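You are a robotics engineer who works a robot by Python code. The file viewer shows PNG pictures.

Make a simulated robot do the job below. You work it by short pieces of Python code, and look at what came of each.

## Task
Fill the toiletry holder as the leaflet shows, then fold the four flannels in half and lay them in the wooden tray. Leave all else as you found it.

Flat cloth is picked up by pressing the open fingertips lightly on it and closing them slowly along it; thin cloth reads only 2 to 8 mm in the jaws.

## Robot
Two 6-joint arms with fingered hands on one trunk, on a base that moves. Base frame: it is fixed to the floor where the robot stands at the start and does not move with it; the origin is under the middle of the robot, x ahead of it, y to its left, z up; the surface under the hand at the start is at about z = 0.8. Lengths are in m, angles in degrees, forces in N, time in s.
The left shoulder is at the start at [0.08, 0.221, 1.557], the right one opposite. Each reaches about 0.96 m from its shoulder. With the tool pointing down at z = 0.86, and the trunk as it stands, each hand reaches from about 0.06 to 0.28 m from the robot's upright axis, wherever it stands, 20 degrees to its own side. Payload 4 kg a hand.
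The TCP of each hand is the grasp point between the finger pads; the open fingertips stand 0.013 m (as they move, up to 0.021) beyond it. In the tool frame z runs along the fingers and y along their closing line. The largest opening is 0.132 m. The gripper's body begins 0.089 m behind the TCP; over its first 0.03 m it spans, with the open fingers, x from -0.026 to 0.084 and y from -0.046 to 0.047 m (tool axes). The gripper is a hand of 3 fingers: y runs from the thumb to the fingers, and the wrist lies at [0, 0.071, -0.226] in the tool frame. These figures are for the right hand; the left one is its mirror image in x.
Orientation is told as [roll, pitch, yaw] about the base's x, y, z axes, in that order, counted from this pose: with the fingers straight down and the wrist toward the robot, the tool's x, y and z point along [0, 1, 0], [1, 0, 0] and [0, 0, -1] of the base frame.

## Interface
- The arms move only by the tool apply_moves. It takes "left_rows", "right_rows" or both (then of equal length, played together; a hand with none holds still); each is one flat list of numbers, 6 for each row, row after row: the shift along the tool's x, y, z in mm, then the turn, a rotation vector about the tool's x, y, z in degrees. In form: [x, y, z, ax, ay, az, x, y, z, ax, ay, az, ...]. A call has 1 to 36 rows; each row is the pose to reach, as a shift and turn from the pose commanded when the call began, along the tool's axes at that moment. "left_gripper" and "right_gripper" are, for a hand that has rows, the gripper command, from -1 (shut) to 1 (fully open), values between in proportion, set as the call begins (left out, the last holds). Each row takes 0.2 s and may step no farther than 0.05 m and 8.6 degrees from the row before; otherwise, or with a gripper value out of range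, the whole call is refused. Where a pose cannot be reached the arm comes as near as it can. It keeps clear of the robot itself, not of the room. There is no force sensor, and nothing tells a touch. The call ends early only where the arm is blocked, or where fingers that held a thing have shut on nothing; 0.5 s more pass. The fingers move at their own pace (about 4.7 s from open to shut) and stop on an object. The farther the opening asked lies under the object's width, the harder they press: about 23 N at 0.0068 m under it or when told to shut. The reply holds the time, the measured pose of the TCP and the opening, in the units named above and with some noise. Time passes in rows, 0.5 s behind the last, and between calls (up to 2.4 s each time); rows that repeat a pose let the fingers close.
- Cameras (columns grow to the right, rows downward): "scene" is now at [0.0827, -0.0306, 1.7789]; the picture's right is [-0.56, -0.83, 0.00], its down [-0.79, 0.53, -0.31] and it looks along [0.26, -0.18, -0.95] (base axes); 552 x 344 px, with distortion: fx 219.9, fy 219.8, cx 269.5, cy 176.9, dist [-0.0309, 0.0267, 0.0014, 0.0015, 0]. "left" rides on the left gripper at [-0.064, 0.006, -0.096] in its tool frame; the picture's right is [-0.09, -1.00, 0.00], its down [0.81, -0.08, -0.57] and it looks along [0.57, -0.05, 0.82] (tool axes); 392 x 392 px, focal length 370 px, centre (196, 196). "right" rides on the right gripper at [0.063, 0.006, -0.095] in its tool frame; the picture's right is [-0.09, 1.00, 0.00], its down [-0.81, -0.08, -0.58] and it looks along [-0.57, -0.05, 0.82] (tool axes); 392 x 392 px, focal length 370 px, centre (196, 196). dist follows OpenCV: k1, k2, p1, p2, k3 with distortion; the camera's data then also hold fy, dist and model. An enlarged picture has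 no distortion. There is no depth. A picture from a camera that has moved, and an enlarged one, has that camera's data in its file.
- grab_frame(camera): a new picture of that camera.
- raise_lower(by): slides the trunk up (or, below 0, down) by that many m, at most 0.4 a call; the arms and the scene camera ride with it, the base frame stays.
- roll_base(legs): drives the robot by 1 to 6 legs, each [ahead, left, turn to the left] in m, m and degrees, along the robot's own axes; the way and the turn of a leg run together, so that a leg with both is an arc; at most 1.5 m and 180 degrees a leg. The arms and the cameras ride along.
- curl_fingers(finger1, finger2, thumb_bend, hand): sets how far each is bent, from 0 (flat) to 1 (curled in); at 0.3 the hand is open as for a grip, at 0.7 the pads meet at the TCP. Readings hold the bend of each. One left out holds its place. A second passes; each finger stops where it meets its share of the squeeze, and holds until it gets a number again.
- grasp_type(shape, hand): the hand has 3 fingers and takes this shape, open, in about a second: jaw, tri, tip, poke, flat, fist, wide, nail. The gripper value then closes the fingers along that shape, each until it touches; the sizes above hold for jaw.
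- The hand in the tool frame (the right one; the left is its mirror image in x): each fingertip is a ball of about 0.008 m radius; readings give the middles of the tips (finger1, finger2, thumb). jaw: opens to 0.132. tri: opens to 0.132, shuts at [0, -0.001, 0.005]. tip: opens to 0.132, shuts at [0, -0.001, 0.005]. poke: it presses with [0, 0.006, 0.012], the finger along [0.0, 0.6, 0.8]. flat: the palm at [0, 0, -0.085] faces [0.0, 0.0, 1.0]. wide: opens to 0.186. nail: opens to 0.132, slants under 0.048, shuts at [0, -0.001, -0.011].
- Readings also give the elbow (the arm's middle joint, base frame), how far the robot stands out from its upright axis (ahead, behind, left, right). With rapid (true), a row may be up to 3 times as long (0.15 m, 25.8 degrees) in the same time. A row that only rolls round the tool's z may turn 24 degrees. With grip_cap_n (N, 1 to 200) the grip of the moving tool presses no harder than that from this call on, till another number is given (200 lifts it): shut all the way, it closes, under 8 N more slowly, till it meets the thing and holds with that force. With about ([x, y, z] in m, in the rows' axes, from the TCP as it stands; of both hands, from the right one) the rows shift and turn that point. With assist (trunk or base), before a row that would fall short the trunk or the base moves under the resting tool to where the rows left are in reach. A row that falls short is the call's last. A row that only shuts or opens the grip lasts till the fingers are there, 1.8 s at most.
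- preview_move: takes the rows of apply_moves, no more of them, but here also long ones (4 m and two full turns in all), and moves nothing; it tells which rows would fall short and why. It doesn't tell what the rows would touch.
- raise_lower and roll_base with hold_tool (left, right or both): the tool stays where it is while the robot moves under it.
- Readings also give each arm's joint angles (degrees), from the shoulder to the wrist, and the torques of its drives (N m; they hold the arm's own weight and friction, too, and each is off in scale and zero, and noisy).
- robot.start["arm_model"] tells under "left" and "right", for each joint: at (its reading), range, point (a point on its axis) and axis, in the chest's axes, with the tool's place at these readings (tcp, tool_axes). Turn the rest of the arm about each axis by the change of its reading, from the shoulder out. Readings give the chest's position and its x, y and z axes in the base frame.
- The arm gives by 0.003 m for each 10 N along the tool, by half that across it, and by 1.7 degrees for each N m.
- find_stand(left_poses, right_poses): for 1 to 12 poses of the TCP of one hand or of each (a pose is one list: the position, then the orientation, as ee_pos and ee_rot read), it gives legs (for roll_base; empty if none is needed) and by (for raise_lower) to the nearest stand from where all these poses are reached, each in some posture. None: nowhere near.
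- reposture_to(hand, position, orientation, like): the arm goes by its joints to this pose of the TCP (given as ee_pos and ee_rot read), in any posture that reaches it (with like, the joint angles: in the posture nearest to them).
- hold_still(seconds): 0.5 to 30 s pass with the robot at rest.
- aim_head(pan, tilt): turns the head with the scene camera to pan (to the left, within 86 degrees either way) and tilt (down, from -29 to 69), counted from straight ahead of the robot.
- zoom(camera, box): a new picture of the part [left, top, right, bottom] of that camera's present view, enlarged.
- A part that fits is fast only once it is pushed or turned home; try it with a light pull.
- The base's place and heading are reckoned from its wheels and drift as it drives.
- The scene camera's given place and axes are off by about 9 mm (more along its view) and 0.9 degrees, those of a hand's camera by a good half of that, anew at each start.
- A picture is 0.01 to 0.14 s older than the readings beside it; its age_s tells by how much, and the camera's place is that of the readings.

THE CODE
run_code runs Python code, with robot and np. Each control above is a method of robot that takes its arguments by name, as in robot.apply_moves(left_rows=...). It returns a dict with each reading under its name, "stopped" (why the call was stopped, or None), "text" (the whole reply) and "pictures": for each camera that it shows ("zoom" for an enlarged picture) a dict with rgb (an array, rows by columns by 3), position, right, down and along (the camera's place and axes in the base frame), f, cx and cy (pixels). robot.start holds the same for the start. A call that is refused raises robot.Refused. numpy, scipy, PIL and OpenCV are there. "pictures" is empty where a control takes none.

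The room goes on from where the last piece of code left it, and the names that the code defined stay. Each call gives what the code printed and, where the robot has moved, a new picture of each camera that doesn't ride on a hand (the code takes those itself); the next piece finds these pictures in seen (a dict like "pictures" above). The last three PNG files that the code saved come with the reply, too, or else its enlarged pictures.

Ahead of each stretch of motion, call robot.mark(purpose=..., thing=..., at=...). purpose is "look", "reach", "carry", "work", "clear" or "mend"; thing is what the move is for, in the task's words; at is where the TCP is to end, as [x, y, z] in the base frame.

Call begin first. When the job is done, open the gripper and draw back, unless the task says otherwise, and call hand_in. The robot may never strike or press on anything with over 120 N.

Request:
begin()

```text
The code runs in /workdir/runs/start0.
t: 0.0
left_ee_pos: [0.6006, 0.2209, 0.9412]
left_ee_rot: [0.0, 0.1, -0.1]
left_gripper_width: 0.1319
left_shape: jaw
left_bend: [0.3, 0.3, 0.3]
left_fingertips: [[-0.0114, 0.0743, 0.0055], [0.0119, 0.0746, 0.0053], [-0.0002, -0.0759, 0.0042]]
left_joint angles: [0.0, 38.8, 0.0, 37.2, 0.0, -115.9, 0.0]
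left_joint torques: [0.45, 16.3, -0.37, 5.58, -0.17, -0.45, -0.08]
left_elbow: [0.345, 0.221, 1.289]
right_ee_pos: [0.5842, -0.0926, 0.9423]
right_ee_rot: [0.0, 0.1, -0.1]
right_gripper_width: 0.1319
right_shape: jaw
right_bend: [0.3, 0.3, 0.3]
right_fingertips: [[0.0117, 0.0741, 0.0052], [-0.0123, 0.0739, 0.0048], [-0.0004, -0.075, 0.0042]]
right_joint angles: [-12.6, 38.0, 0.0, 39.0, 9.0, -115.8, 13.8]
right_joint torques: [-1.06, 21.6, 0.23, 6.24, 0.33, -0.8, 0.04]
right_elbow: [0.334, -0.164, 1.285]
trunk travel left (down, up): [-0.809, 0.031]
robot x, y, heading: [0.0027, -0.0014, 0.3]
stands out: [0.73, 0.29, 0.29, 0.31]
chest position: [0.0055, 0.0005, 1.5568]
chest axes: [[1.0, 0.0, -0.0035], [0.0, 1.0, -0.0003], [0.0035, 0.0003, 1.0]]
head pan, tilt: [-33.9, 71.7]
at 0 s; pictures: scene
```

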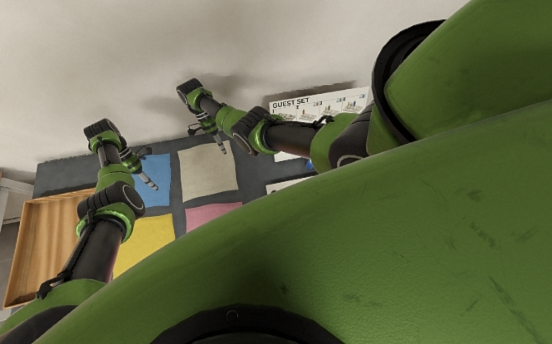

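```python
from PIL import Image
import json
print({k:v for k,v in robot.start.items() if k not in ('pictures','text')})
def save(p,name,scale=1):
    im=Image.fromarray(p['rgb'])
    if scale!=1: im=im.resize((int(im.width*scale),int(im.height*scale)),Image.LANCZOS)
    im.save(name)
l=robot.grab_frame(camera='left'); r=robot.grab_frame(camera='right')
print(l['pictures'].keys())
save(l['pictures']['left'],'l.png',2); save(r['pictures']['right'],'r.png',2)
save(robot.start['pictures']['scene'],'s.png',2.5)
print({k:v for k,v in robot.start['pictures']['scene'].items() if k!='rgb'})
print({k:v for k,v in l['pictures']['left'].items() if k!='rgb'})
```

```text
{'stopped': None, 't': 0.0, 'left_ee_pos': [0.6006, 0.2209, 0.9412], 'left_ee_rot': [0.0, 0.1, -0.1], 'left_gripper_width': 0.1319, 'left_shape': 'jaw', 'left_bend': [0.3, 0.3, 0.3], 'left_fingertips': [[-0.0114, 0.0743, 0.0055], [0.0119, 0.0746, 0.0053], [-0.0002, -0.0759, 0.0042]], 'left_joint angles': [0.0, 38.8, 0.0, 37.2, 0.0, -115.9, 0.0], 'left_joint torques': [0.45, 16.3, -0.37, 5.58, -0.17, -0.45, -0.08], 'left_elbow': [0.345, 0.221, 1.289], 'right_ee_pos': [0.5842, -0.0926, 0.9423], 'right_ee_rot': [0.0, 0.1, -0.1], 'right_gripper_width': 0.1319, 'right_shape': 'jaw', 'right_bend': [0.3, 0.3, 0.3], 'right_fingertips': [[0.0117, 0.0741, 0.0052], [-0.0123, 0.0739, 0.0048], [-0.0004, -0.075, 0.0042]], 'right_joint angles': [-12.6, 38.0, 0.0, 39.0, 9.0, -115.8, 13.8], 'right_joint torques': [-1.06, 21.6, 0.23, 6.24, 0.33, -0.8, 0.04], 'right_elbow': [0.334, -0.164, 1.285], 'trunk travel left (down, up)': [-0.809, 0.031], 'robot x, y, heading': [0.0027, -0.0014, 0.3], 'stands out': [0.73, 0.29, 0.29, 0.31], 'chest position': [0.0055, 0.0005, 1.5568], 'chest axes': [[1.0, 0.0, -0.0035], [0.0, 1.0, -0.0003], [0.0035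, 0.0003, 1.0]], 'head pan, tilt': [-33.9, 71.7], 'arm_model': {'left': {'at': [-0.03, 38.84, 0.0, 37.19, -0.01, -115.93, -0.03], 'range': [[-107.0, 107.0], [-66.0, 124.0], [0.0, 0.0], [2.0, 147.0], [-164.0, 164.0], [-115.0, 115.0], [-172.0, 172.0]], 'point': [[0.0741, 0.2203, 0.1041], [0.0745, 0.2203, 0.0005], [0.1454, 0.2203, -0.0869], [0.3402, 0.2202, -0.2669], [0.4375, 0.2202, -0.3298], [0.6634, 0.2201, -0.3851], [0.6186, 0.2202, -0.439]], 'axis': [[-0.0035, -0.0003, 1.0], [-0.0005, -1.0, -0.0003], [0.0, 0.0, 0.0], [-0.0005, -1.0, -0.0003], [-0.9713, 0.0004, 0.238], [-0.0006, -1.0, -0.0005], [0.6387, -0.0007, 0.7695]], 'slides': [False, False, False, False, False, False, False], 'tcp': [0.5939, 0.2202, -0.6111], 'tool_axes': [[0.0009, 1.0, 0.0001], [1.0, -0.0009, 0.0054], [0.0054, 0.0001, -1.0]]}, 'right': {'at': [-12.63, 37.97, 0.0, 38.95, 8.99, -115.8, 13.76], 'range': [[-107.0, 107.0], [-66.0, 124.0], [0.0, 0.0], [2.0, 147.0], [-164.0, 164.0], [-115.0, 115.0], [-172.0, 172.0]], 'point': [[0.0741, -0.2214, 0.1039], [0.0745, -0.2214, 0.0003], [0.1424, -0.2062, -0.0881], [0.3298, -0.1643, -0.271], [0.4256, -0.1429, -0.3324], [0.6469, -0.0933, -0.3842], [0.6022, -0.0933, -0.4381]], 'axis': [[0.0035, 0.0003, -1.0], [0.2186, -0.9758, 0.0004], [0.0, 0.0, 0.0], [0.2186, -0.9758, 0.0004], [0.9513, 0.213, -0.2229], [0.182, -0.9715, -0.1518], [-0.6381, 0.0008, -0.77]], 'slides': [False, False, False, False, False, False, False], 'tcp': [0.5776, -0.0932, -0.6103], 'tool_axes': [[0.0012, 1.0, 0.0001], [1.0, -0.0012, 0.0062], [0.0062, 0.0001, -1.0]]}}}
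dict_keys(['left'])
{'position': array([ 0.0827, -0.0306,  1.7789]), 'right': array([-0.5584, -0.8296,  0.0023]), 'down': array([-0.7889,  0.5301, -0.311 ]), 'along': array([ 0.2568, -0.1754, -0.9504]), 'f': 219.9, 'cx': 269.5, 'cy': 176.9, 'fy': 219.8, 'dist': array([-0.0309,  0.0267,  0.0014,  0.0015,  0.    ]), 'model': 'radial', 'age_s': 0.055}
{'position': array([0.6081, 0.1584, 1.0375]), 'right': array([-9.959e-01, -9.060e-02, -8.000e-04]), 'down': array([-0.0745,  0.8149,  0.5747]), 'along': array([-0.0515,  0.5723, -0.8184]), 'f': 369.9, 'cx': 196.0, 'cy': 196.0, 'age_s': 0.037}
at 0 s; pictures: l.png, r.png, s.png
```

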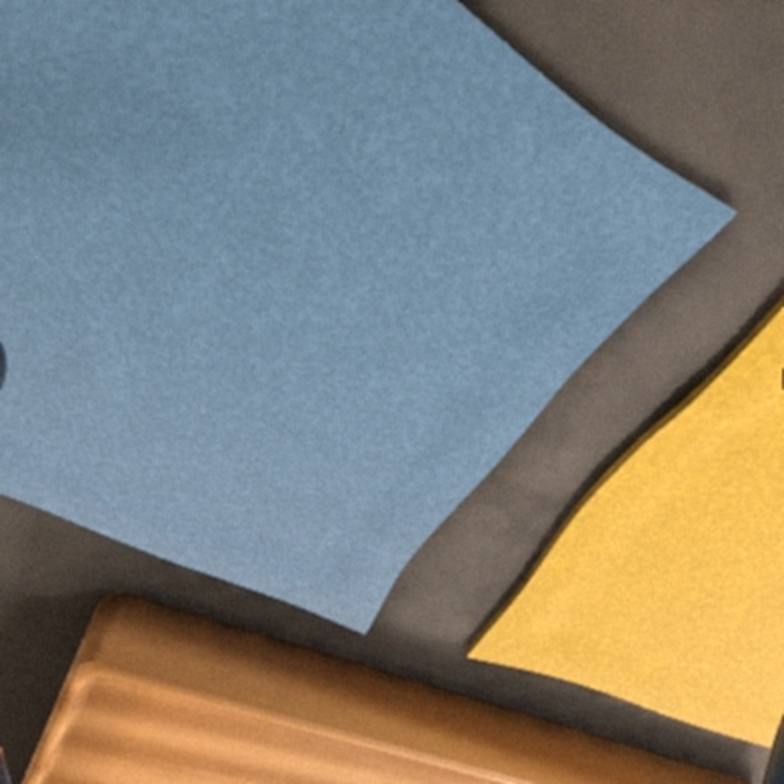

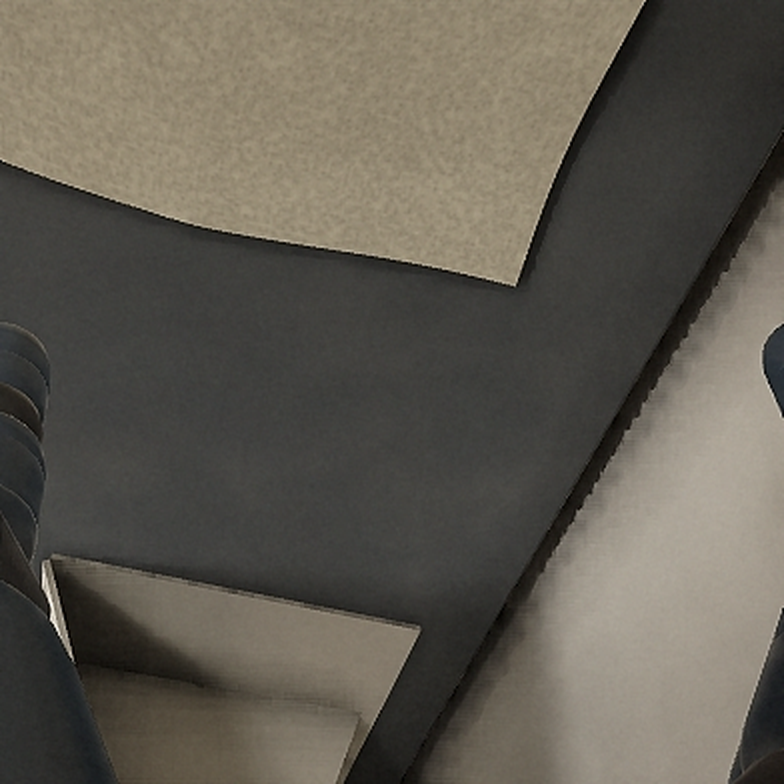

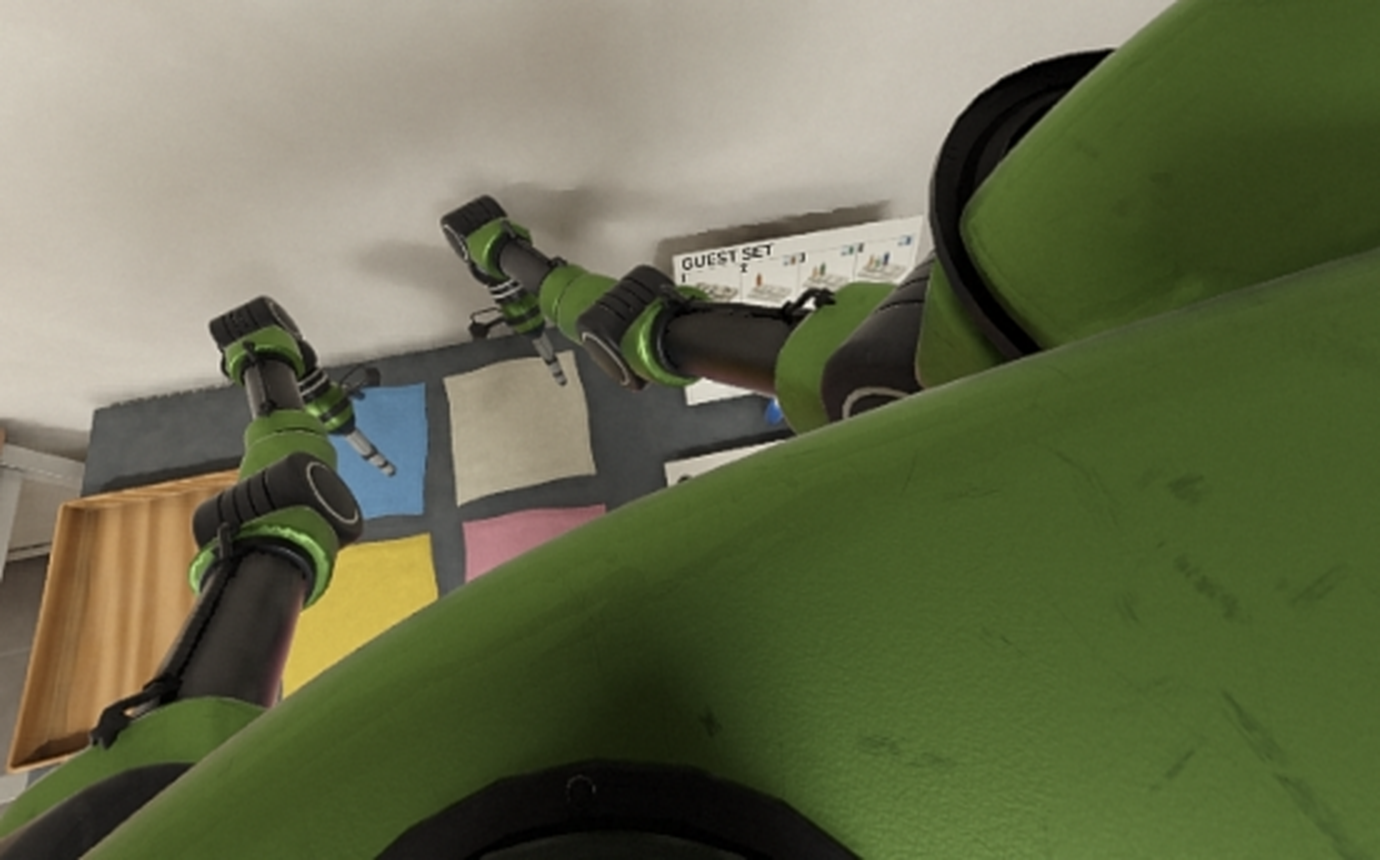

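```python
robot.mark(purpose='look',thing='toiletry holder and leaflet',at=[0.5842,-0.0926,0.9423])
r=robot.aim_head(pan=-25,tilt=55)
print(r['text'])
p=r['pictures'].get('scene') or robot.grab_frame(camera='scene')['pictures']['scene']
save(p,'s.png',2.5)
print({k:v for k,v in p.items() if k!='rgb'})
```

```text
t: 1.2
left_ee_pos: [0.6001, 0.2205, 0.9413]
left_ee_rot: [0.0, 0.2, -0.1]
left_gripper_width: 0.1319
left_shape: jaw
left_bend: [0.3, 0.3, 0.3]
left_fingertips: [[-0.0114, 0.0743, 0.0055], [0.0119, 0.0746, 0.0053], [-0.0002, -0.0759, 0.0042]]
left_joint angles: [-0.1, 38.8, 0.0, 37.3, 0.0, -116.1, 0.0]
left_joint torques: [0.77, 16.56, -0.63, 5.15, -0.17, -0.42, -0.04]
left_elbow: [0.344, 0.221, 1.288]
right_ee_pos: [0.5846, -0.0924, 0.9421]
right_ee_rot: [-0.1, 0.1, -0.1]
right_gripper_width: 0.1319
right_shape: jaw
right_bend: [0.3, 0.3, 0.3]
right_fingertips: [[0.0117, 0.0741, 0.0052], [-0.0123, 0.0739, 0.0048], [-0.0004, -0.075, 0.0042]]
right_joint angles: [-12.6, 38.2, 0.0, 38.4, 9.0, -115.6, 13.7]
right_joint torques: [-0.97, 21.54, 0.43, 6.04, 0.28, -0.79, 0.02]
right_elbow: [0.335, -0.164, 1.286]
trunk travel left (down, up): [-0.809, 0.031]
robot x, y, heading: [0.0027, -0.0014, 0.3]
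stands out: [0.73, 0.29, 0.29, 0.31]
chest position: [0.0054, 0.0005, 1.5568]
chest axes: [[1.0, 0.0, -0.0035], [0.0, 1.0, -0.0003], [0.0035, 0.0003, 1.0]]
head pan, tilt: [-25.1, 55.0]
{'position': array([ 0.1082, -0.033 ,  1.7987]), 'right': array([-0.4243, -0.9055,  0.0018]), 'down': array([-0.7442,  0.3476, -0.5704]), 'along': array([ 0.5159, -0.2434, -0.8214]), 'f': 219.9, 'cx': 269.5, 'cy': 176.9, 'fy': 219.8, 'dist': array([-0.0309,  0.0267,  0.0014,  0.0015,  0.    ]), 'model': 'radial', 'age_s': 0.042}
at 1 s; pictures: scene, s.png
```

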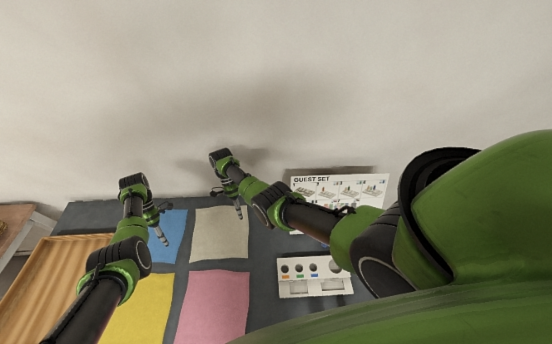

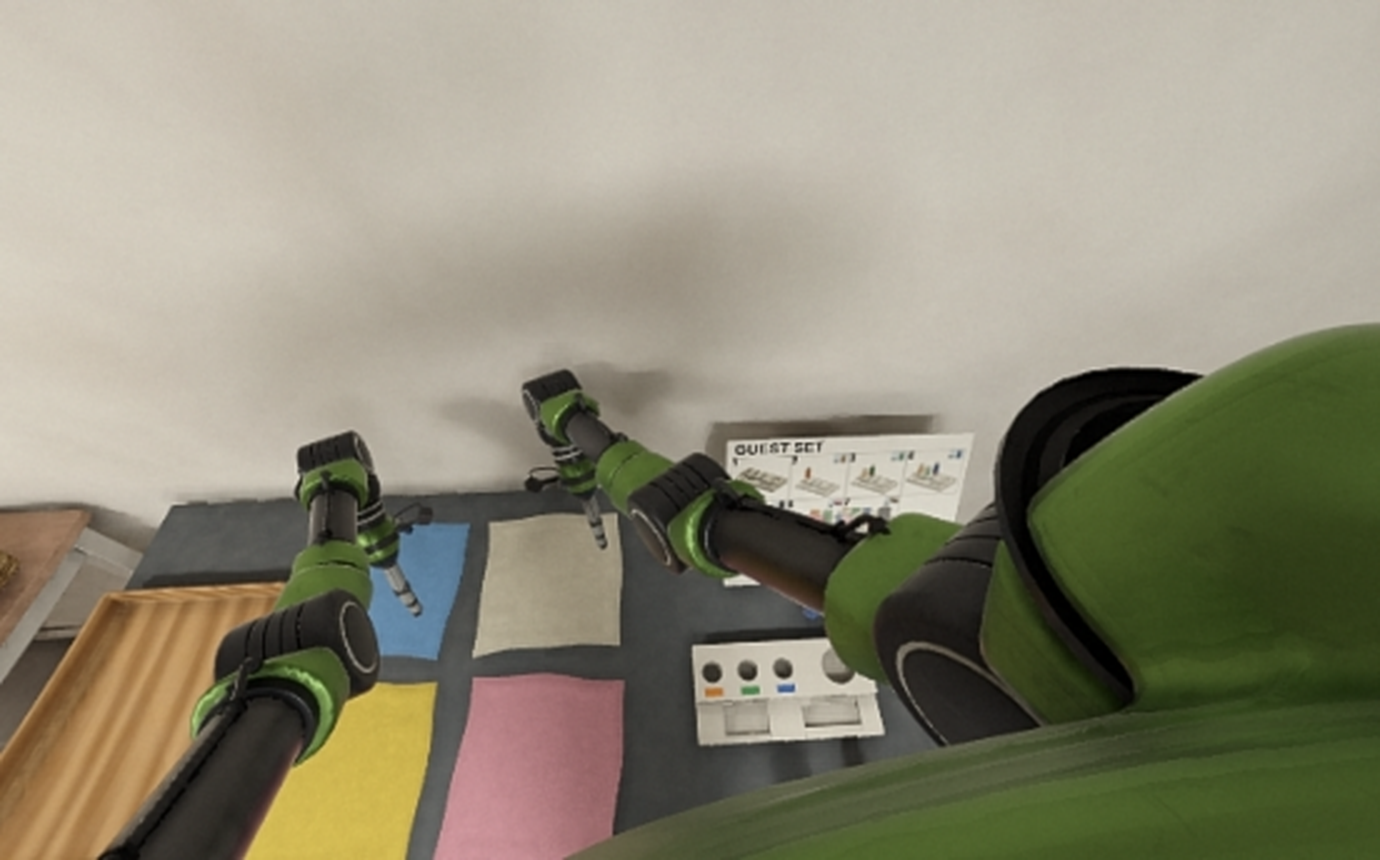

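```python
import cv2
def ray(p,u,v):
    if 'dist' in p and p['dist'] is not None:
        K=np.array([[p['f'],0,p['cx']],[0,p.get('fy',p['f']),p['cy']],[0,0,1.]])
        n=cv2.undistortPoints(np.array([[[u,v]]],float),K,np.array(p['dist'],float))[0,0]
    else: n=[(u-p['cx'])/p['f'],(v-p['cy'])/p.get('fy',p['f'])]
    d=np.array(p['along'])+n[0]*np.array(p['right'])+n[1]*np.array(p['down'])
    return np.array(p['position']),d/np.linalg.norm(d)
def onz(p,u,v,z=0.8):
    o,d=ray(p,u,v); return o+d*(z-o[2])/d[2]
def proj(p,X):
    X=np.atleast_2d(np.array(X,float))-np.array(p['position'])
    c=np.stack([X@np.array(p['right']),X@np.array(p['down']),X@np.array(p['along'])],1)
    x=c[:,0]/c[:,2]; y=c[:,1]/c[:,2]
    if 'dist' in p and p['dist'] is not None:
        k1,k2,p1,p2,k3=p['dist']; r2=x*x+y*y; f=1+k1*r2+k2*r2**2+k3*r2**3
        x,y=x*f+2*p1*x*y+p2*(r2+2*x*x), y*f+p1*(r2+2*y*y)+2*p2*x*y
    return np.stack([p['f']*x+p['cx'],p.get('fy',p['f'])*y+p['cy']],1)
def tri(obs):
    A=np.zeros((3,3));b=np.zeros(3)
    for p,u,v in obs:
        o,d=ray(p,u,v);M=np.eye(3)-np.outer(d,d);A+=M;b+=M@o
    X=np.linalg.solve(A,b)
    return X,[float(np.linalg.norm(np.cross(X-ray(p,u,v)[0],ray(p,u,v)[1]))) for p,u,v in obs]
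np.set_printoptions(precision=4,suppress=True,linewidth=150)
S1=p; S0=robot.start['pictures']['scene']; L0=l['pictures']['left']; R0=robot.grab_frame(camera='right')['pictures']['right']
for n,(u,v) in dict(tl=(172,505),backmid=(520,490),beigeBR=(615,515),beigeBL=(490,521),beigeFL=(473,657),beigeFR=(620,645),pinkBL=(473,678),pinkBR=(624,680),holdBL=(692,645),holdFL=(699,745),holdFR=(885,735),trayBL=(105,595)).items():
    print(n,onz(S1,u/2.5,v/2.5))
print(onz(R0,258,143), onz(R0,205,390),onz(R0,392,68))
z=robot.zoom(camera='scene',box=[280,160,400,240]); save(z['pictures']['zoom'],'z1.png'); print(z['pictures']['zoom']['rgb'].shape)
z=robot.zoom(camera='scene',box=[260,225,380,325]); save(z['pictures']['zoom'],'z2.png')
```

```text
tl [1.0331 0.6772 0.8   ]
backmid [0.7616 0.014  0.8   ]
beigeBR [ 0.6233 -0.1448  0.8   ]
beigeBL [0.7174 0.0893 0.8   ]
beigeFL [0.4705 0.1832 0.8   ]
beigeFR [ 0.3812 -0.0579  0.8   ]
pinkBL [0.4363 0.1915 0.8   ]
pinkBR [ 0.3244 -0.0423  0.8   ]
holdBL [ 0.3275 -0.1731  0.8   ]
holdFL [ 0.1825 -0.1142  0.8   ]
holdFR [ 0.0673 -0.3937  0.8   ]
trayBL [0.872  0.7746 0.8   ]
[ 0.6231 -0.1537  0.8   ] [ 0.5578 -0.4895  0.8   ] [ 0.707  -0.1091  0.8   ]
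(347, 552, 3)
at 1 s; pictures: z1.png, z2.png
```

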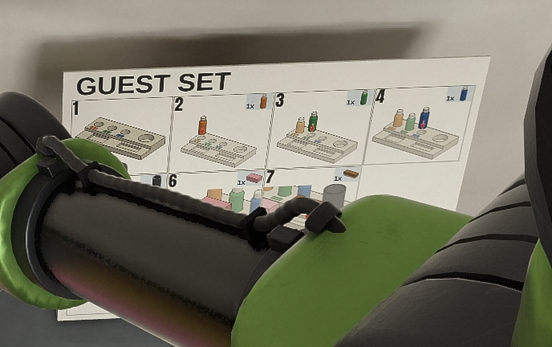

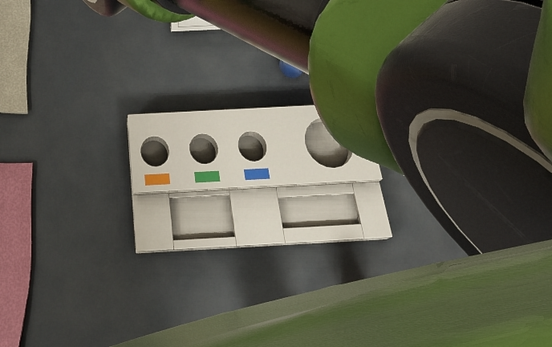

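```python
print(tri([(S1,615/2.5,515/2.5),(R0,258,143)]), tri([(S0,572/2.5,351/2.5),(R0,258,143)]))
TH=np.radians(-22.3)
def rect(p,z=0.8,xr=(-0.2,0.85),yr=(-0.8,1.1),res=0.0015,th=None,grid=0.1):
    th=TH if th is None else th
    a=np.arange(xr[1],xr[0],-res); b=np.arange(yr[1],yr[0],-res)
    A,B=np.meshgrid(a,b,indexing='ij')
    X=np.stack([A*np.cos(th)-B*np.sin(th),A*np.sin(th)+B*np.cos(th),np.full_like(A,z)],-1).reshape(-1,3)
    uv=proj(p,X); dep=(X-np.array(p['position']))@np.array(p['along']); uv[dep<0.02]=-10
    uv=uv.reshape(A.shape+(2,)).astype(np.float32)
    im=cv2.remap(np.ascontiguousarray(p['rgb']),uv[...,0],uv[...,1],cv2.INTER_CUBIC)
    if grid:
        for g in np.arange(np.ceil(xr[0]/grid)*grid,xr[1],grid):
            i=int(round((xr[1]-g)/res)); cv2.line(im,(0,i),(8,i),(255,0,0),1); cv2.putText(im,'%.2f'%g,(10,i+4),0,0.4,(255,0,0),1)
            for h in np.arange(np.ceil(yr[0]/grid)*grid,yr[1],grid):
                j=int(round((yr[1]-h)/res)); cv2.drawMarker(im,(j,i),(255,0,0),cv2.MARKER_CROSS,5,1)
        for h in np.arange(np.ceil(yr[0]/grid)*grid,yr[1],grid):
            j=int(round((yr[1]-h)/res)); cv2.putText(im,'%.2f'%h,(j-14,12),0,0.4,(255,0,0),1)
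    return im
Image.fromarray(rect(S0)).save('a.png');Image.fromarray(rect(S1)).save('b.png')
```

```text
(array([ 0.6195, -0.1453,  0.8119]), [0.002650557133523375, 0.0026505571335233057]) (array([ 0.6214, -0.152 ,  0.7988]), [0.0026881203377796124, 0.0026881203377795543])
at 1 s; pictures: a.png, b.png
```

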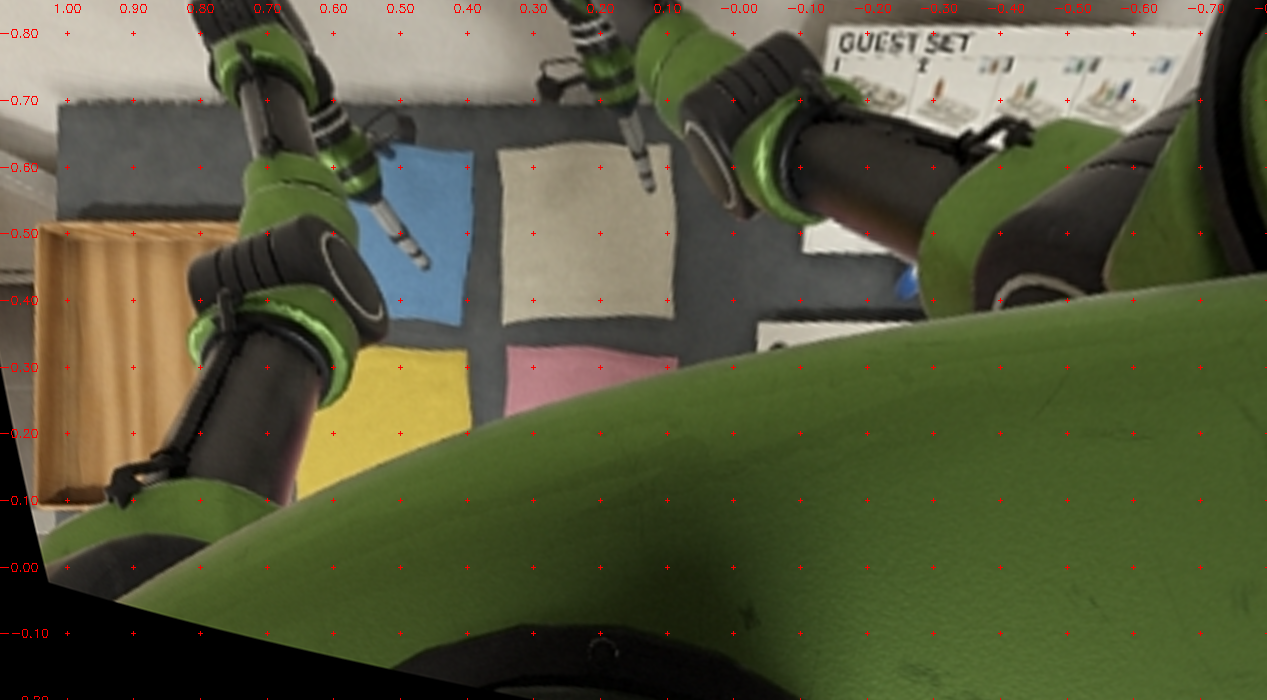

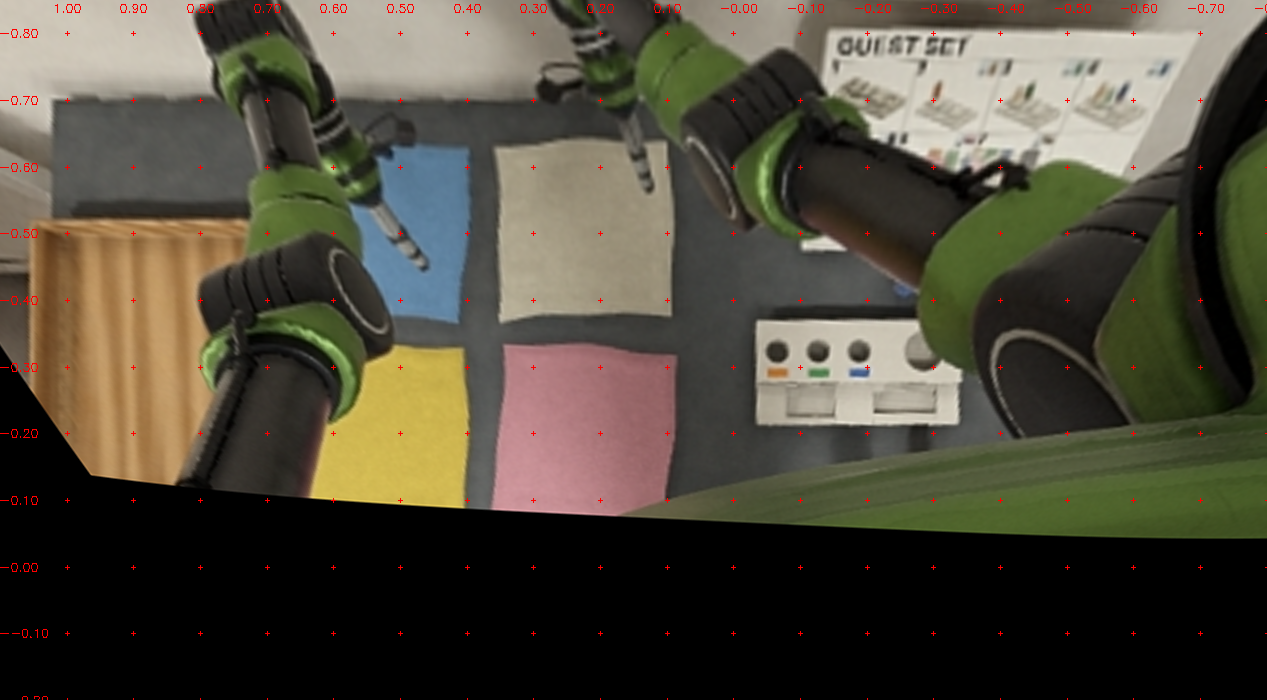

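```python
robot.mark(purpose='look',thing='toiletries and the floor beside the counter',at=[0.5842,-0.0926,0.9423])
r=robot.aim_head(pan=-86,tilt=35)
S2=r['pictures']['scene']; save(S2,'s.png',2.5)
```

```text
Traceback (most recent call last):
  File "code5", line 4, in <module>
    S2=r['pictures']['scene']; save(S2,'s.png',2.5)
       ~~~~~~~~~~~~~^^^^^^^^^
KeyError: 'scene'
at 3 s; pictures: scene
```

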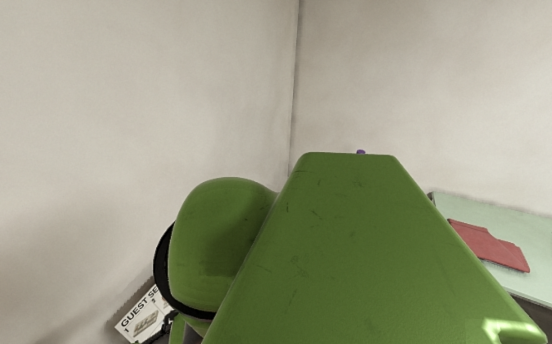

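```python
S2=seen['scene']
def toC(X):
    X=np.array(X,float); c,s=np.cos(TH),np.sin(TH)
    return np.array([c*X[0]+s*X[1],-s*X[0]+c*X[1]]+list(X[2:]))
def toB(X):
    X=np.array(X,float); c,s=np.cos(TH),np.sin(TH)
    return np.array([c*X[0]-s*X[1],s*X[0]+c*X[1]]+list(X[2:]))
o,d=ray(S2,293,100); o=toC(o); d=toC(d); print('corner',o+d*(0.71-o[0])/d[0])
for z in (0.7,0.8,0.9):
  print([toC(onz(S2,u,v,z)) for u,v in [(431,192),(551,215),(510,292),(551,305)]])
print(toC(onz(S1,85/2.5,512/2.5,0.8)),toC(onz(S1,0/2.5,640/2.5,0.8)))

from scipy.spatial.transform import Rotation as Rot
from scipy.optimize import least_squares
AM=robot.start['arm_model']
R_DOWN=np.array([[0,1,0],[1,0,0],[0,0,-1.]]).T
def rpy2R(rpy): return Rot.from_euler('xyz',rpy,degrees=True).as_matrix()@R_DOWN
def R2rpy(R): return Rot.from_matrix(R@R_DOWN.T).as_euler('xyz',degrees=True)
def _rod(ax,a):
    K=np.array([[0,-ax[2],ax[1]],[ax[2],0,-ax[0]],[-ax[1],ax[0],0]]); return np.eye(3)+np.sin(a)*K+(1-np.cos(a))*K@K
def fk(hand,q,pts=False):
    m=AM[hand]; R=np.eye(3); t=np.zeros(3); P=[]
    for i in range(7):
        ax=np.array(m['axis'][i]); pt=np.array(m['point'][i]); P.append(R@pt+t)
        if i==2: continue
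        Ri=_rod(ax/np.linalg.norm(ax),np.radians(q[i]-m['at'][i]))
        t=t+R@(pt-Ri@pt); R=R@Ri
    T=R@np.array(m['tcp'])+t; Rt=R@np.array(m['tool_axes']).T
    return (T,Rt,P) if pts else (T,Rt)
IDX=[0,1,3,4,5,6]
def ik(hand,pos,R,q0):
    m=AM[hand]; lo=np.array([m['range'][i][0] for i in IDX]); hi=np.array([m['range'][i][1] for i in IDX])
    def f(x):
        q=np.zeros(7); q[IDX]=x; T,Rt=fk(hand,q)
        return np.r_[(T-pos),0.2*Rot.from_matrix(Rt@R.T).as_rotvec()]
    x0=np.clip(np.array(q0,float)[IDX],lo+1e-3,hi-1e-3)
    s=least_squares(f,x0,bounds=(lo,hi),xtol=1e-6,ftol=1e-8,max_nfev=60)
    q=np.zeros(7); q[IDX]=s.x
    return q,np.linalg.norm(s.fun)
print(fk('right',AM['right']['at']), rpy2R([0,0,0]))
# reach map, chest frame, for tool down with several yaws
for dz in (-0.72,-0.6,-0.5,-0.4):
  print('dz',dz)
  for yaw in (0,45,90,135,180,-135,-90,-45):
    row=[]
    for x in (0.2,0.3,0.4,0.5,0.6,0.7,0.8):
        best=None
        for q0 in ([0,0,0,90,0,-60,0],[0,0,0,90,0,-30,150],[0,0,0,90,0,-30,-150]):
            q,e=ik('right',np.array([x,-0.2,dz]),rpy2R([0,0,yaw]),q0)
            if best is None or e<best[1]: best=(q,e)
            if e<1e-3: break
        row.append('%5.0f'%best[0][5] if best[1]<1e-3 else '    x')
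    print(yaw,' '.join(row))
```

```text
corner [ 0.71   -1.7827  1.3208]
[array([-0.4943, -1.9212,  0.7   ]), array([-1.2029, -1.996 ,  0.7   ]), array([-0.7603, -1.1538,  0.7   ]), array([-0.8961, -1.166 ,  0.7   ])]
[array([-0.4437, -1.7577,  0.8   ]), array([-1.0896, -1.8259,  0.8   ]), array([-0.6862, -1.0582,  0.8   ]), array([-0.81  , -1.0694,  0.8   ])]
[array([-0.3931, -1.5943,  0.9   ]), array([-0.9764, -1.6558,  0.9   ]), array([-0.6121, -0.9627,  0.9   ]), array([-0.7239, -0.9728,  0.9   ])]
[0.6921 1.1816 0.8   ] [0.444  1.1726 0.8   ]
(array([ 0.5776, -0.0932, -0.6103]), array([[ 0.0012,  1.    ,  0.0062],
       [ 1.    , -0.0012,  0.0001],
       [ 0.0001,  0.0062, -1.    ]])) [[ 0.  1.  0.]
 [ 1.  0.  0.]
 [ 0.  0. -1.]]
dz -0.72
0  -113     x  -115  -106     x     x     x
45  -110  -111  -109  -101     x     x     x
90   -96   -92   -89   -84     x     x     x
135   -71   -62   -60   -57   -50     x     x
180   -28   -31   -36     x     x     x     x
-135   -56   -53   -55   -53   -48     x     x
-90   -87   -86   -85   -81     x     x     x
-45  -105  -107  -106  -100     x     x     x
dz -0.6
0     x     x     x     x     x     x     x
45     x     x     x     x  -112     x     x
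90  -111  -108  -105  -102   -95     x     x
135   -84   -77   -76   -74   -70   -59     x
180   -42   -49     x     x     x     x     x
-135   -68   -68   -71   -71   -67   -58     x
-90  -101  -101  -101   -98   -92     x     x
-45     x     x     x     x  -111     x     x
dz -0.5
0     x     x     x     x     x     x     x
45     x     x     x     x     x     x     x
90     x     x     x  -114  -107   -96     x
135   -96   -90   -90   -88   -83   -75     x
180   -55   -66     x     x     x     x     x
-135   -79   -83   -86   -85   -81   -73     x
-90  -114  -114  -113  -110  -105   -94     x
-45     x     x     x     x     x     x     x
dz -0.4
0     x     x     x     x     x     x     x
45     x     x     x     x     x     x     x
90     x     x     x     x     x  -108     x
135     x     x  -106  -102   -96   -87   -71
180     x     x     x     x     x     x     x
-135     x     x  -103  -100   -94   -86   -70
-90     x     x     x     x     x  -106     x
-45     x     x     x     x     x     x     x
at 3 s; pictures: none, as the robot has not moved
```

```python
from scipy.spatial.transform import Slerp
ST={'r':None}; CMD={}
def upd(r):
    ST['r']=r; return r
def meas(hand,r=None):
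    r=r or ST['r']; return np.array(r[hand+'_ee_pos'],float),rpy2R(r[hand+'_ee_rot'])
def read(cam='scene'):
    r=robot.grab_frame(camera=cam)
    if 'left_ee_pos' in r: upd(r)
    return r['pictures'][cam]
def sync(hands=('left','right'),n=4):
    rs=[robot.grab_frame(camera='left') for _ in range(n)]; upd(rs[-1])
    for h in hands:
        CMD[h]=(np.mean([meas(h,r)[0] for r in rs],0),Rot.from_matrix([meas(h,r)[1] for r in rs]).mean().as_matrix())
def chest():
    r=ST['r']; return np.array(r['chest position']),np.array(r['chest axes']).T
def rows_of(hand,poses):
    p0,R0=CMD[hand]; out=[]
    for p,R in poses:
        out+=list(R0.T@(np.array(p)-p0)*1000)+list(Rot.from_matrix(R0.T@R).as_rotvec(degrees=True))
    return [float(v) for v in out]
def brief(r):
    s='t=%.1f stopped=%s'%(r['t'],r['stopped'])
    for h in ('left','right'):
        s+='\n %s C=%s rot=%s w=%.4f q=%s'%(h,toC(r[h+'_ee_pos']),r[h+'_ee_rot'],r[h+'_gripper_width'],r[h+'_joint angles'])
    s+='\n base %s chest z %.3f'%(r['robot x, y, heading'],r['chest position'][2])
    return s
print(robot.grab_frame(camera='left').keys())
sync(); print(CMD)
def Rz(a): return Rot.from_euler('z',a,degrees=True).as_matrix()
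def Ry(a): return Rot.from_euler('y',a,degrees=True).as_matrix()
def Rx(a): return Rot.from_euler('x',a,degrees=True).as_matrix()
cp,cR=chest()
for pos,yaw,tilt in [((0.33,-0.42,1.1),-35,45),((0.33,-0.42,1.05),-35,40),((0.36,-0.42,1.08),-35,45)]:
    R=Rz(yaw)@Ry(-tilt)@R_DOWN
    print(R[:,2],ik('right',cR.T@(np.array(pos)-cp),cR.T@R,AM['right']['at']))
```

```text
dict_keys(['stopped', 'text', 'taken', 'pictures'])
Traceback (most recent call last):
  File "code7", line 30, in <module>
    sync(); print(CMD)
    ~~~~^^
  File "code7", line 15, in sync
    CMD[h]=(np.mean([meas(h,r)[0] for r in rs],0),Rot.from_matrix([meas(h,r)[1] for r in rs]).mean().as_matrix())
                     ~~~~^^^^^
  File "code7", line 7, in meas
    r=r or ST['r']; return np.array(r[hand+'_ee_pos'],float),rpy2R(r[hand+'_ee_rot'])
                                    ~^^^^^^^^^^^^^^^^
KeyError: 'left_ee_pos'
at 3 s; pictures: none, as the robot has not moved
```

```python
print(robot.grab_frame(camera='left')['text'])
def sync(hands=('left','right')):
    for h in hands: CMD[h]=meas(h)
def read(cam='scene'): return robot.grab_frame(camera=cam)['pictures'][cam]
upd(r); sync(); print(CMD); print(r.keys())
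def Rz(a): return Rot.from_euler('z',a,degrees=True).as_matrix()
def Ry(a): return Rot.from_euler('y',a,degrees=True).as_matrix()
def Rx(a): return Rot.from_euler('x',a,degrees=True).as_matrix()
cp,cR=chest()
for pos,yaw,tilt in [((0.33,-0.42,1.1),-35,45),((0.33,-0.42,1.05),-35,40),((0.36,-0.42,1.08),-35,45)]:
    R=Rz(yaw)@Ry(-tilt)@R_DOWN
    print(R[:,2],ik('right',cR.T@(np.array(pos)-cp),cR.T@R,AM['right']['at']))
R=Rz(-35)@Ry(-45)@R_DOWN
pv=robot.preview_move(right_rows=rows_of('right',[((0.36,-0.42,1.08),R)])); print(pv)
```

```text
taken
{'left': (array([0.6002, 0.2205, 0.9413]), array([[ 0.0017,  1.    , -0.0035],
       [ 1.    , -0.0017,  0.    ],
       [ 0.    , -0.0035, -1.    ]])), 'right': (array([ 0.5847, -0.0924,  0.9421]), array([[ 0.0017,  1.    , -0.0017],
       [ 1.    , -0.0017, -0.0017],
       [-0.0017, -0.0017, -1.    ]]))}
dict_keys(['stopped', 'text', 't', 'left_ee_pos', 'left_ee_rot', 'left_gripper_width', 'left_shape', 'left_bend', 'left_fingertips', 'left_joint angles', 'left_joint torques', 'left_elbow', 'right_ee_pos', 'right_ee_rot', 'right_gripper_width', 'right_shape', 'right_bend', 'right_fingertips', 'right_joint angles', 'right_joint torques', 'right_elbow', 'trunk travel left (down, up)', 'robot x, y, heading', 'stands out', 'chest position', 'chest axes', 'head pan, tilt', 'pictures'])
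[ 0.5792 -0.4056 -0.7071] (array([  40.3709,  -23.576 ,    0.    ,  138.8181,    0.5022, -110.2658,   -5.1798]), np.float64(1.3159400649189529e-14))
[ 0.5265 -0.3687 -0.766 ] (array([  39.9333,  -22.3354,    0.    ,  130.8609,    0.0036, -108.528 ,   -4.935 ]), np.float64(3.74816467775378e-12))
[ 0.5792 -0.4056 -0.7071] (array([  35.6082,  -20.5555,    0.    ,  133.2762,    0.0595, -107.7234,   -0.5906]), np.float64(1.2548649421435716e-10))
{'stopped': None, 'text': 'right hand would fall short: row 1 (row 1: joint 5 at its end (1 is at the shoulder); short by 0.42 m and 56.0 degrees; another posture of the arm reaches the last pose; with assist the robot looks for a place from which the rows are in reach)\nright fingertips at the last pose, as now bent (base frame): [[0.41, -0.443, 1.129], [0.396, -0.463, 1.129], [0.317, -0.392, 1.025]]', 'right hand would fall short': 'row 1 (row 1: joint 5 at its end (1 is at the shoulder); short by 0.42 m and 56.0 degrees; another posture of the arm reaches the last pose; with assist the robot looks for a place from which the rows are in reach)', 'right fingertips at the last pose, as now bent (base frame)': [[0.41, -0.443, 1.129], [0.396, -0.463, 1.129], [0.317, -0.392, 1.025]], 'pictures': {}}
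at 3 s; pictures: scene
```

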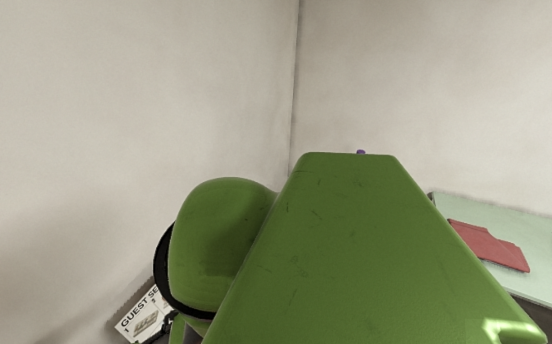

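```python
def ease(n):
    s=np.linspace(0,1,n+1)[1:]; return s*s*(3-2*s)
def trap(n,r=0.25):
    t=np.linspace(0,1,401); v=np.minimum(1,np.minimum(t,1-t)/r); c=np.r_[0,np.cumsum((v[1:]+v[:-1])/2)]; c/=c[-1]
    return np.interp(np.linspace(0,1,n+1)[1:],t,c)
def qnow(hand): return np.array(ST['r'][hand+'_joint angles'],float)
def fkB(hand,q):
    cp,cR=chest(); T,R=fk(hand,q); return cp+cR@T,cR@R
def ikB(hand,pos,R,q0=None):
    cp,cR=chest(); return ik(hand,cR.T@(np.array(pos)-cp),cR.T@R,qnow(hand) if q0 is None else q0)
def stepsize(hand,poses):
    P=[CMD[hand]]+list(poses)
    return max(np.linalg.norm(np.array(a[0])-b[0]) for a,b in zip(P,P[1:])),max(np.degrees(Rot.from_matrix(a[1].T@b[1]).magnitude()) for a,b in zip(P,P[1:]))
def jpath(hand,q1,n):
    q0=qnow(hand); return [fkB(hand,q0+(q1-q0)*s) for s in trap(n)]
def run(left=None,right=None,lg=None,rg=None,quiet=False,**kw):
    n=max(len(left or []),len(right or [])); P={}
    for h,ps in (('left',left),('right',right)):
        if ps: P[h]=list(ps)+[ps[-1]]*(n-len(ps))
    for i in range(0,n,36):
        a=dict(kw)
        for h in P: a[h+'_rows']=rows_of(h,P[h][i:i+36])
        if i==0:
            if lg is not None: a['left_gripper']=float(lg)
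            if rg is not None: a['right_gripper']=float(rg)
        r=upd(robot.apply_moves(**a))
        for h in P: CMD[h]=(np.array(P[h][i:i+36][-1][0],float),P[h][i:i+36][-1][1])
        bad=[k for k in r if 'short' in k]
        if r['stopped'] or bad:
            print('!!',r['text']); sync(list(P)); break
    if not quiet:
        print(brief(r))
        for h in P: print('  err',h,(toC(meas(h)[0]-CMD[h][0])*1000).round(1),'mm',np.degrees(Rot.from_matrix(meas(h)[1].T@CMD[h][1]).magnitude()).round(1),'deg')
    return r
def prev(left=None,right=None):
    a={}
    if left: a['left_rows']=rows_of('left',left[:36])
    if right: a['right_rows']=rows_of('right',right[:36])
    print(robot.preview_move(**a)['text'])
qr,e=ikB('right',(0.40,-0.45,1.06),Rz(-35)@Ry(-50)@R_DOWN); ql,e2=ikB('left',(0.40,0.45,1.06),Rz(35)@Ry(-50)@R_DOWN)
print(qr,e,ql,e2)
PR=jpath('right',qr,14); PL=jpath('left',ql,14)
for p_,R in PR: print(toC(p_),toC(p_+R@[0,0.082,0.013]),toC(p_+R@[0,-0.082,0.013]))
print(stepsize('right',PR),stepsize('left',PL)); prev(PL,PR)
```

```text
[ 35.8856 -16.516    0.     125.0291   0.1596 -98.5167  -0.85  ] 6.506943710959805e-13 [ 35.898  -16.4995   0.     125.0027   0.1574 -98.5085  -0.8616] 2.5904109738762327e-10
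[0.5764 0.1294 0.9421] [0.6527 0.1599 0.9301] [0.5004 0.0992 0.9281]
[0.5867 0.1142 0.9374] [0.6641 0.1428 0.9283] [0.5103 0.0863 0.9205]
[0.6017 0.0875 0.9313] [0.6807 0.1128 0.9271] [0.5252 0.0636 0.9097]
[0.6175 0.0494 0.9267] [0.6979 0.07   0.9291] [0.5415 0.0309 0.8986]
[0.6282 0.0082 0.9262] [0.7092 0.0237 0.9356] [ 0.5537 -0.0049  0.8918]
[ 0.6329 -0.0339  0.9303] [ 0.7137 -0.0236  0.9466] [ 0.5609 -0.0418  0.8897]
[ 0.6319 -0.076   0.9391] [ 0.7115 -0.0708  0.9621] [ 0.5631 -0.0792  0.8926]
[ 0.625  -0.1172  0.9525] [ 0.7026 -0.1168  0.982 ] [ 0.5604 -0.1163  0.9004]
[ 0.6128 -0.1567  0.9705] [ 0.6875 -0.1606  1.0064] [ 0.5528 -0.1523  0.9132]
[ 0.5954 -0.1937  0.993 ] [ 0.6666 -0.2015  1.035 ] [ 0.5408 -0.1867  0.9309]
[ 0.5744 -0.2264  1.019 ] [ 0.6416 -0.2372  1.0666] [ 0.5252 -0.2178  0.9527]
[ 0.5565 -0.2484  1.0409] [ 0.6204 -0.2611  1.0924] [ 0.5114 -0.2392  0.9718]
[ 0.5449 -0.2607  1.0551] [ 0.6067 -0.2742  1.1088] [ 0.5023 -0.2513  0.9844]
[ 0.5408 -0.2646  1.06  ] [ 0.602  -0.2783  1.1145] [ 0.4991 -0.2552  0.9888]
(np.float64(0.04675718385128476), np.float64(5.947288791632408)) (np.float64(0.0403230113800093), np.float64(5.818142235500034))
left hand would fall short: row 1 (row 1: joint 5 at its end (1 is at the shoulder); short by 0.004 m and 1.0 degrees; another posture of the arm reaches the last pose; with assist the robot looks for a place from which the rows are in reach)
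right hand would fall short: row 1 (row 1: joint 5 at its end (1 is at the shoulder); short by 0.005 m and 1.0 degrees; another posture of the arm reaches the last pose; with assist the robot looks for a place from which the rows are in reach)
left fingertips at the last pose, as now bent (base frame): [[0.447, 0.47, 1.114], [0.433, 0.489, 1.114], [0.361, 0.424, 1.001]]
right fingertips at the last pose, as now bent (base frame): [[0.447, -0.471, 1.114], [0.433, -0.49, 1.114], [0.361, -0.425, 1.0]]
at 3 s; pictures: scene
```

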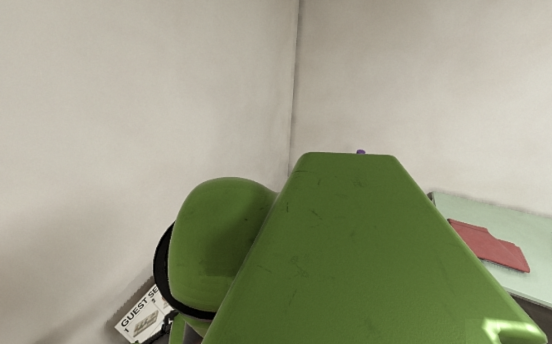

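```python
def slerp(R0,R1,s): return R0@Rot.from_rotvec(Rot.from_matrix(R0.T@R1).as_rotvec()*s).as_matrix()
def chk(hand,poses,q0=None,verbose=True,cp=None,cR=None):
    q=qnow(hand) if q0 is None else q0; out=[]; worst=0
    if cp is None: cp,cR=chest()
    for p_,R in poses:
        q,e=ik(hand,cR.T@(np.array(p_)-cp),cR.T@R,q); out.append(q); worst=max(worst,e)
    out=np.array(out)
    if verbose: print(hand,'worst %.4f'%worst,'min',out.min(0).round(0),'max',out.max(0).round(0),'maxstep',np.abs(np.diff(out,axis=0)).max(0).round(0) if len(out)>1 else '')
    return out,worst
def mk(hand,sg):
    p0,R0=CMD[hand]; p1=np.array((0.40,0.45*sg,1.06)); P=[]
    n=14
    for i,s in enumerate(trap(n)):
        t=min(1,(i+1)/n*1.15); t=1-(1-t)**1.5
        pos=p0+(p1-p0)*s
        P.append((pos,Rz(35*sg*s)@Ry(-50*t)@R_DOWN))
    return P
PR=mk('right',-1); PL=mk('left',1)
chk('right',PR); chk('left',PL)
for p_,R in PR: print(toC(p_),toC(p_+R@[0,0.082,0.013]),toC(p_+R@[0,-0.082,0.013]))
print(stepsize('right',PR),stepsize('left',PL)); prev(PL,PR)
```

```text
right worst 0.0037 min [ -13.  -17.    0.   50.   -1. -115.   -1.] max [ 36.  32.   0. 125.   8. -97.  16.] maxstep [ 6.  8.  0. 14.  1.  3.  3.]
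left worst 0.0049 min [   0.  -16.    0.   49.   -0. -115.   -1.] max [ 36.  33.   0. 125.   1. -98.   3.] maxstep [ 4.  8.  0. 14.  0.  3.  1.]
[0.5756 0.1309 0.9437] [0.6525 0.1617 0.9394] [0.5011 0.1011 0.9222]
[0.5741 0.1146 0.9485] [0.6518 0.1435 0.9526] [0.5014 0.0875 0.919 ]
[0.5717 0.0873 0.9565] [0.6499 0.1127 0.9685] [0.5009 0.0643 0.9198]
[0.5685 0.0505 0.9674] [0.6465 0.0711 0.9867] [0.5    0.0324 0.924 ]
[0.5651 0.0123 0.9786] [0.6424 0.0279 1.0048] [ 0.4996 -0.001   0.9293]
[ 0.5618 -0.0259  0.9898] [ 0.6375 -0.0151  1.0222] [ 0.4997 -0.0348  0.9354]
[ 0.5584 -0.0641  1.001 ] [ 0.6321 -0.0579  1.0389] [ 0.5001 -0.069   0.9422]
[ 0.5551 -0.1023  1.0123] [ 0.6263 -0.1005  1.055 ] [ 0.5006 -0.1037  0.9496]
[ 0.5517 -0.1405  1.0235] [ 0.6203 -0.1427  1.0703] [ 0.501  -0.1388  0.9578]
[ 0.5484 -0.1786  1.0347] [ 0.6142 -0.1846  1.085 ] [ 0.5012 -0.1744  0.9665]
[ 0.5451 -0.2155  1.0456] [ 0.6085 -0.2248  1.0984] [ 0.501  -0.2089  0.9755]
[ 0.5428 -0.2427  1.0536] [ 0.6044 -0.2545  1.1079] [ 0.5007 -0.2347  0.9825]
[ 0.5413 -0.2591  1.0584] [ 0.6026 -0.2724  1.1129] [ 0.4995 -0.2501  0.9872]
[ 0.5408 -0.2646  1.06  ] [ 0.602  -0.2783  1.1145] [ 0.4991 -0.2552  0.9888]
(np.float64(0.03994239162251159), np.float64(6.1444333500863495)) (np.float64(0.031129890995290774), np.float64(6.258976818863644))
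left hand would fall short: row 1, 2, 3, 4, 5, 6, 7, 8, 9, 10, 11, 12, 13, 14 (row 1: joint 5 at its end (1 is at the shoulder); short by 0.005 m and 6.0 degrees; another posture of the arm reaches the last pose; with assist the robot looks for a place from which the rows are in reach)
right hand would fall short: row 1, 2, 3, 4, 5, 6, 7, 8, 9, 10, 11, 12, 13, 14 (row 1: joint 5 at its end (1 is at the shoulder); short by 0.006 m and 5.0 degrees; another posture of the arm reaches the last pose; with assist the robot looks for a place from which the rows are in reach)
left fingertips at the last pose, as now bent (base frame): [[0.447, 0.47, 1.114], [0.433, 0.489, 1.114], [0.361, 0.424, 1.001]]
right fingertips at the last pose, as now bent (base frame): [[0.447, -0.471, 1.114], [0.433, -0.49, 1.114], [0.361, -0.425, 1.001]]
at 3 s; pictures: scene
```

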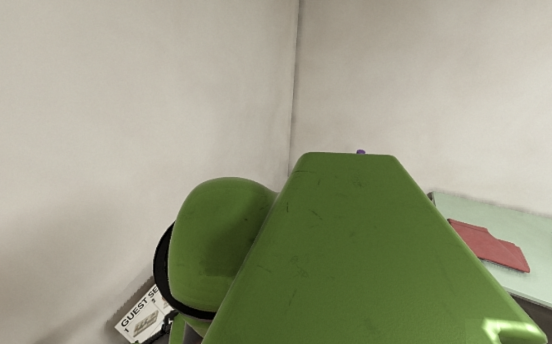

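```python
def mk(hand,q1,n=15):
    q0=qnow(hand); P=[]
    for i,s in enumerate(trap(n)):
        q=q0+(q1-q0)*s
        q[5]=-113.0+(q1[5]+113.0)*s**3
        q[3]=q0[3]+(q1[3]-q0[3])*s**0.95
        q[0]=q0[0]+(q1[0]-q0[0])*s**1.3
        P.append(fkB(hand,q))
    return P
PR=mk('right',qr); PL=mk('left',ql)
for p_,R in PR: print(toC(p_),toC(p_+R@[0,0.082,0.013]),toC(p_+R@[0,-0.082,0.013]))
print(stepsize('right',PR),stepsize('left',PL)); prev(PL,PR)
```

```text
[0.5827 0.1395 0.9409] [0.6594 0.1703 0.9325] [0.5073 0.1095 0.9234]
[0.5871 0.1333 0.9397] [0.664  0.1639 0.9336] [0.512  0.104  0.9199]
[0.5942 0.1181 0.9374] [0.6718 0.1475 0.9348] [0.5194 0.0904 0.9143]
[0.6029 0.0911 0.9354] [0.6814 0.118  0.9373] [0.5285 0.0664 0.9079]
[0.6098 0.0569 0.9353] [0.6892 0.0804 0.9421] [0.5361 0.0361 0.9033]
[0.6136 0.0191 0.9378] [0.6935 0.0385 0.9495] [0.5409 0.0027 0.9013]
[ 0.6139 -0.0208  0.9431] [ 0.6939 -0.0061  0.9599] [ 0.5428 -0.0327  0.9021]
[ 0.6106 -0.062   0.9517] [ 0.6901 -0.0522  0.9737] [ 0.5417 -0.0692  0.9059]
[ 0.6037 -0.1034  0.9637] [ 0.6818 -0.0989  0.9914] [ 0.5379 -0.106   0.9131]
[ 0.5933 -0.1444  0.9796] [ 0.6692 -0.1451  1.0134] [ 0.5316 -0.1428  0.9241]
[ 0.5797 -0.1845  0.9999] [ 0.6522 -0.1902  1.04  ] [ 0.5232 -0.1792  0.9393]
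[ 0.5644 -0.2204  1.023 ] [ 0.6327 -0.2301  1.0693] [ 0.5137 -0.2125  0.9577]
[ 0.5518 -0.2453  1.0425] [ 0.6164 -0.2575  1.0933] [ 0.5059 -0.2363  0.9739]
[ 0.5437 -0.2598  1.0555] [ 0.6057 -0.2732  1.109 ] [ 0.5009 -0.2505  0.9849]
[ 0.5408 -0.2646  1.06  ] [ 0.602  -0.2783  1.1145] [ 0.4991 -0.2552  0.9888]
(np.float64(0.04694859539208015), np.float64(6.417971963358464)) (np.float64(0.03811065407730534), np.float64(6.150693914025412))
every row is in reach
left fingertips at the last pose, as now bent (base frame): [[0.447, 0.47, 1.114], [0.433, 0.489, 1.114], [0.361, 0.424, 1.001]]
right fingertips at the last pose, as now bent (base frame): [[0.447, -0.471, 1.114], [0.433, -0.49, 1.114], [0.361, -0.425, 1.0]]
at 3 s; pictures: scene
```

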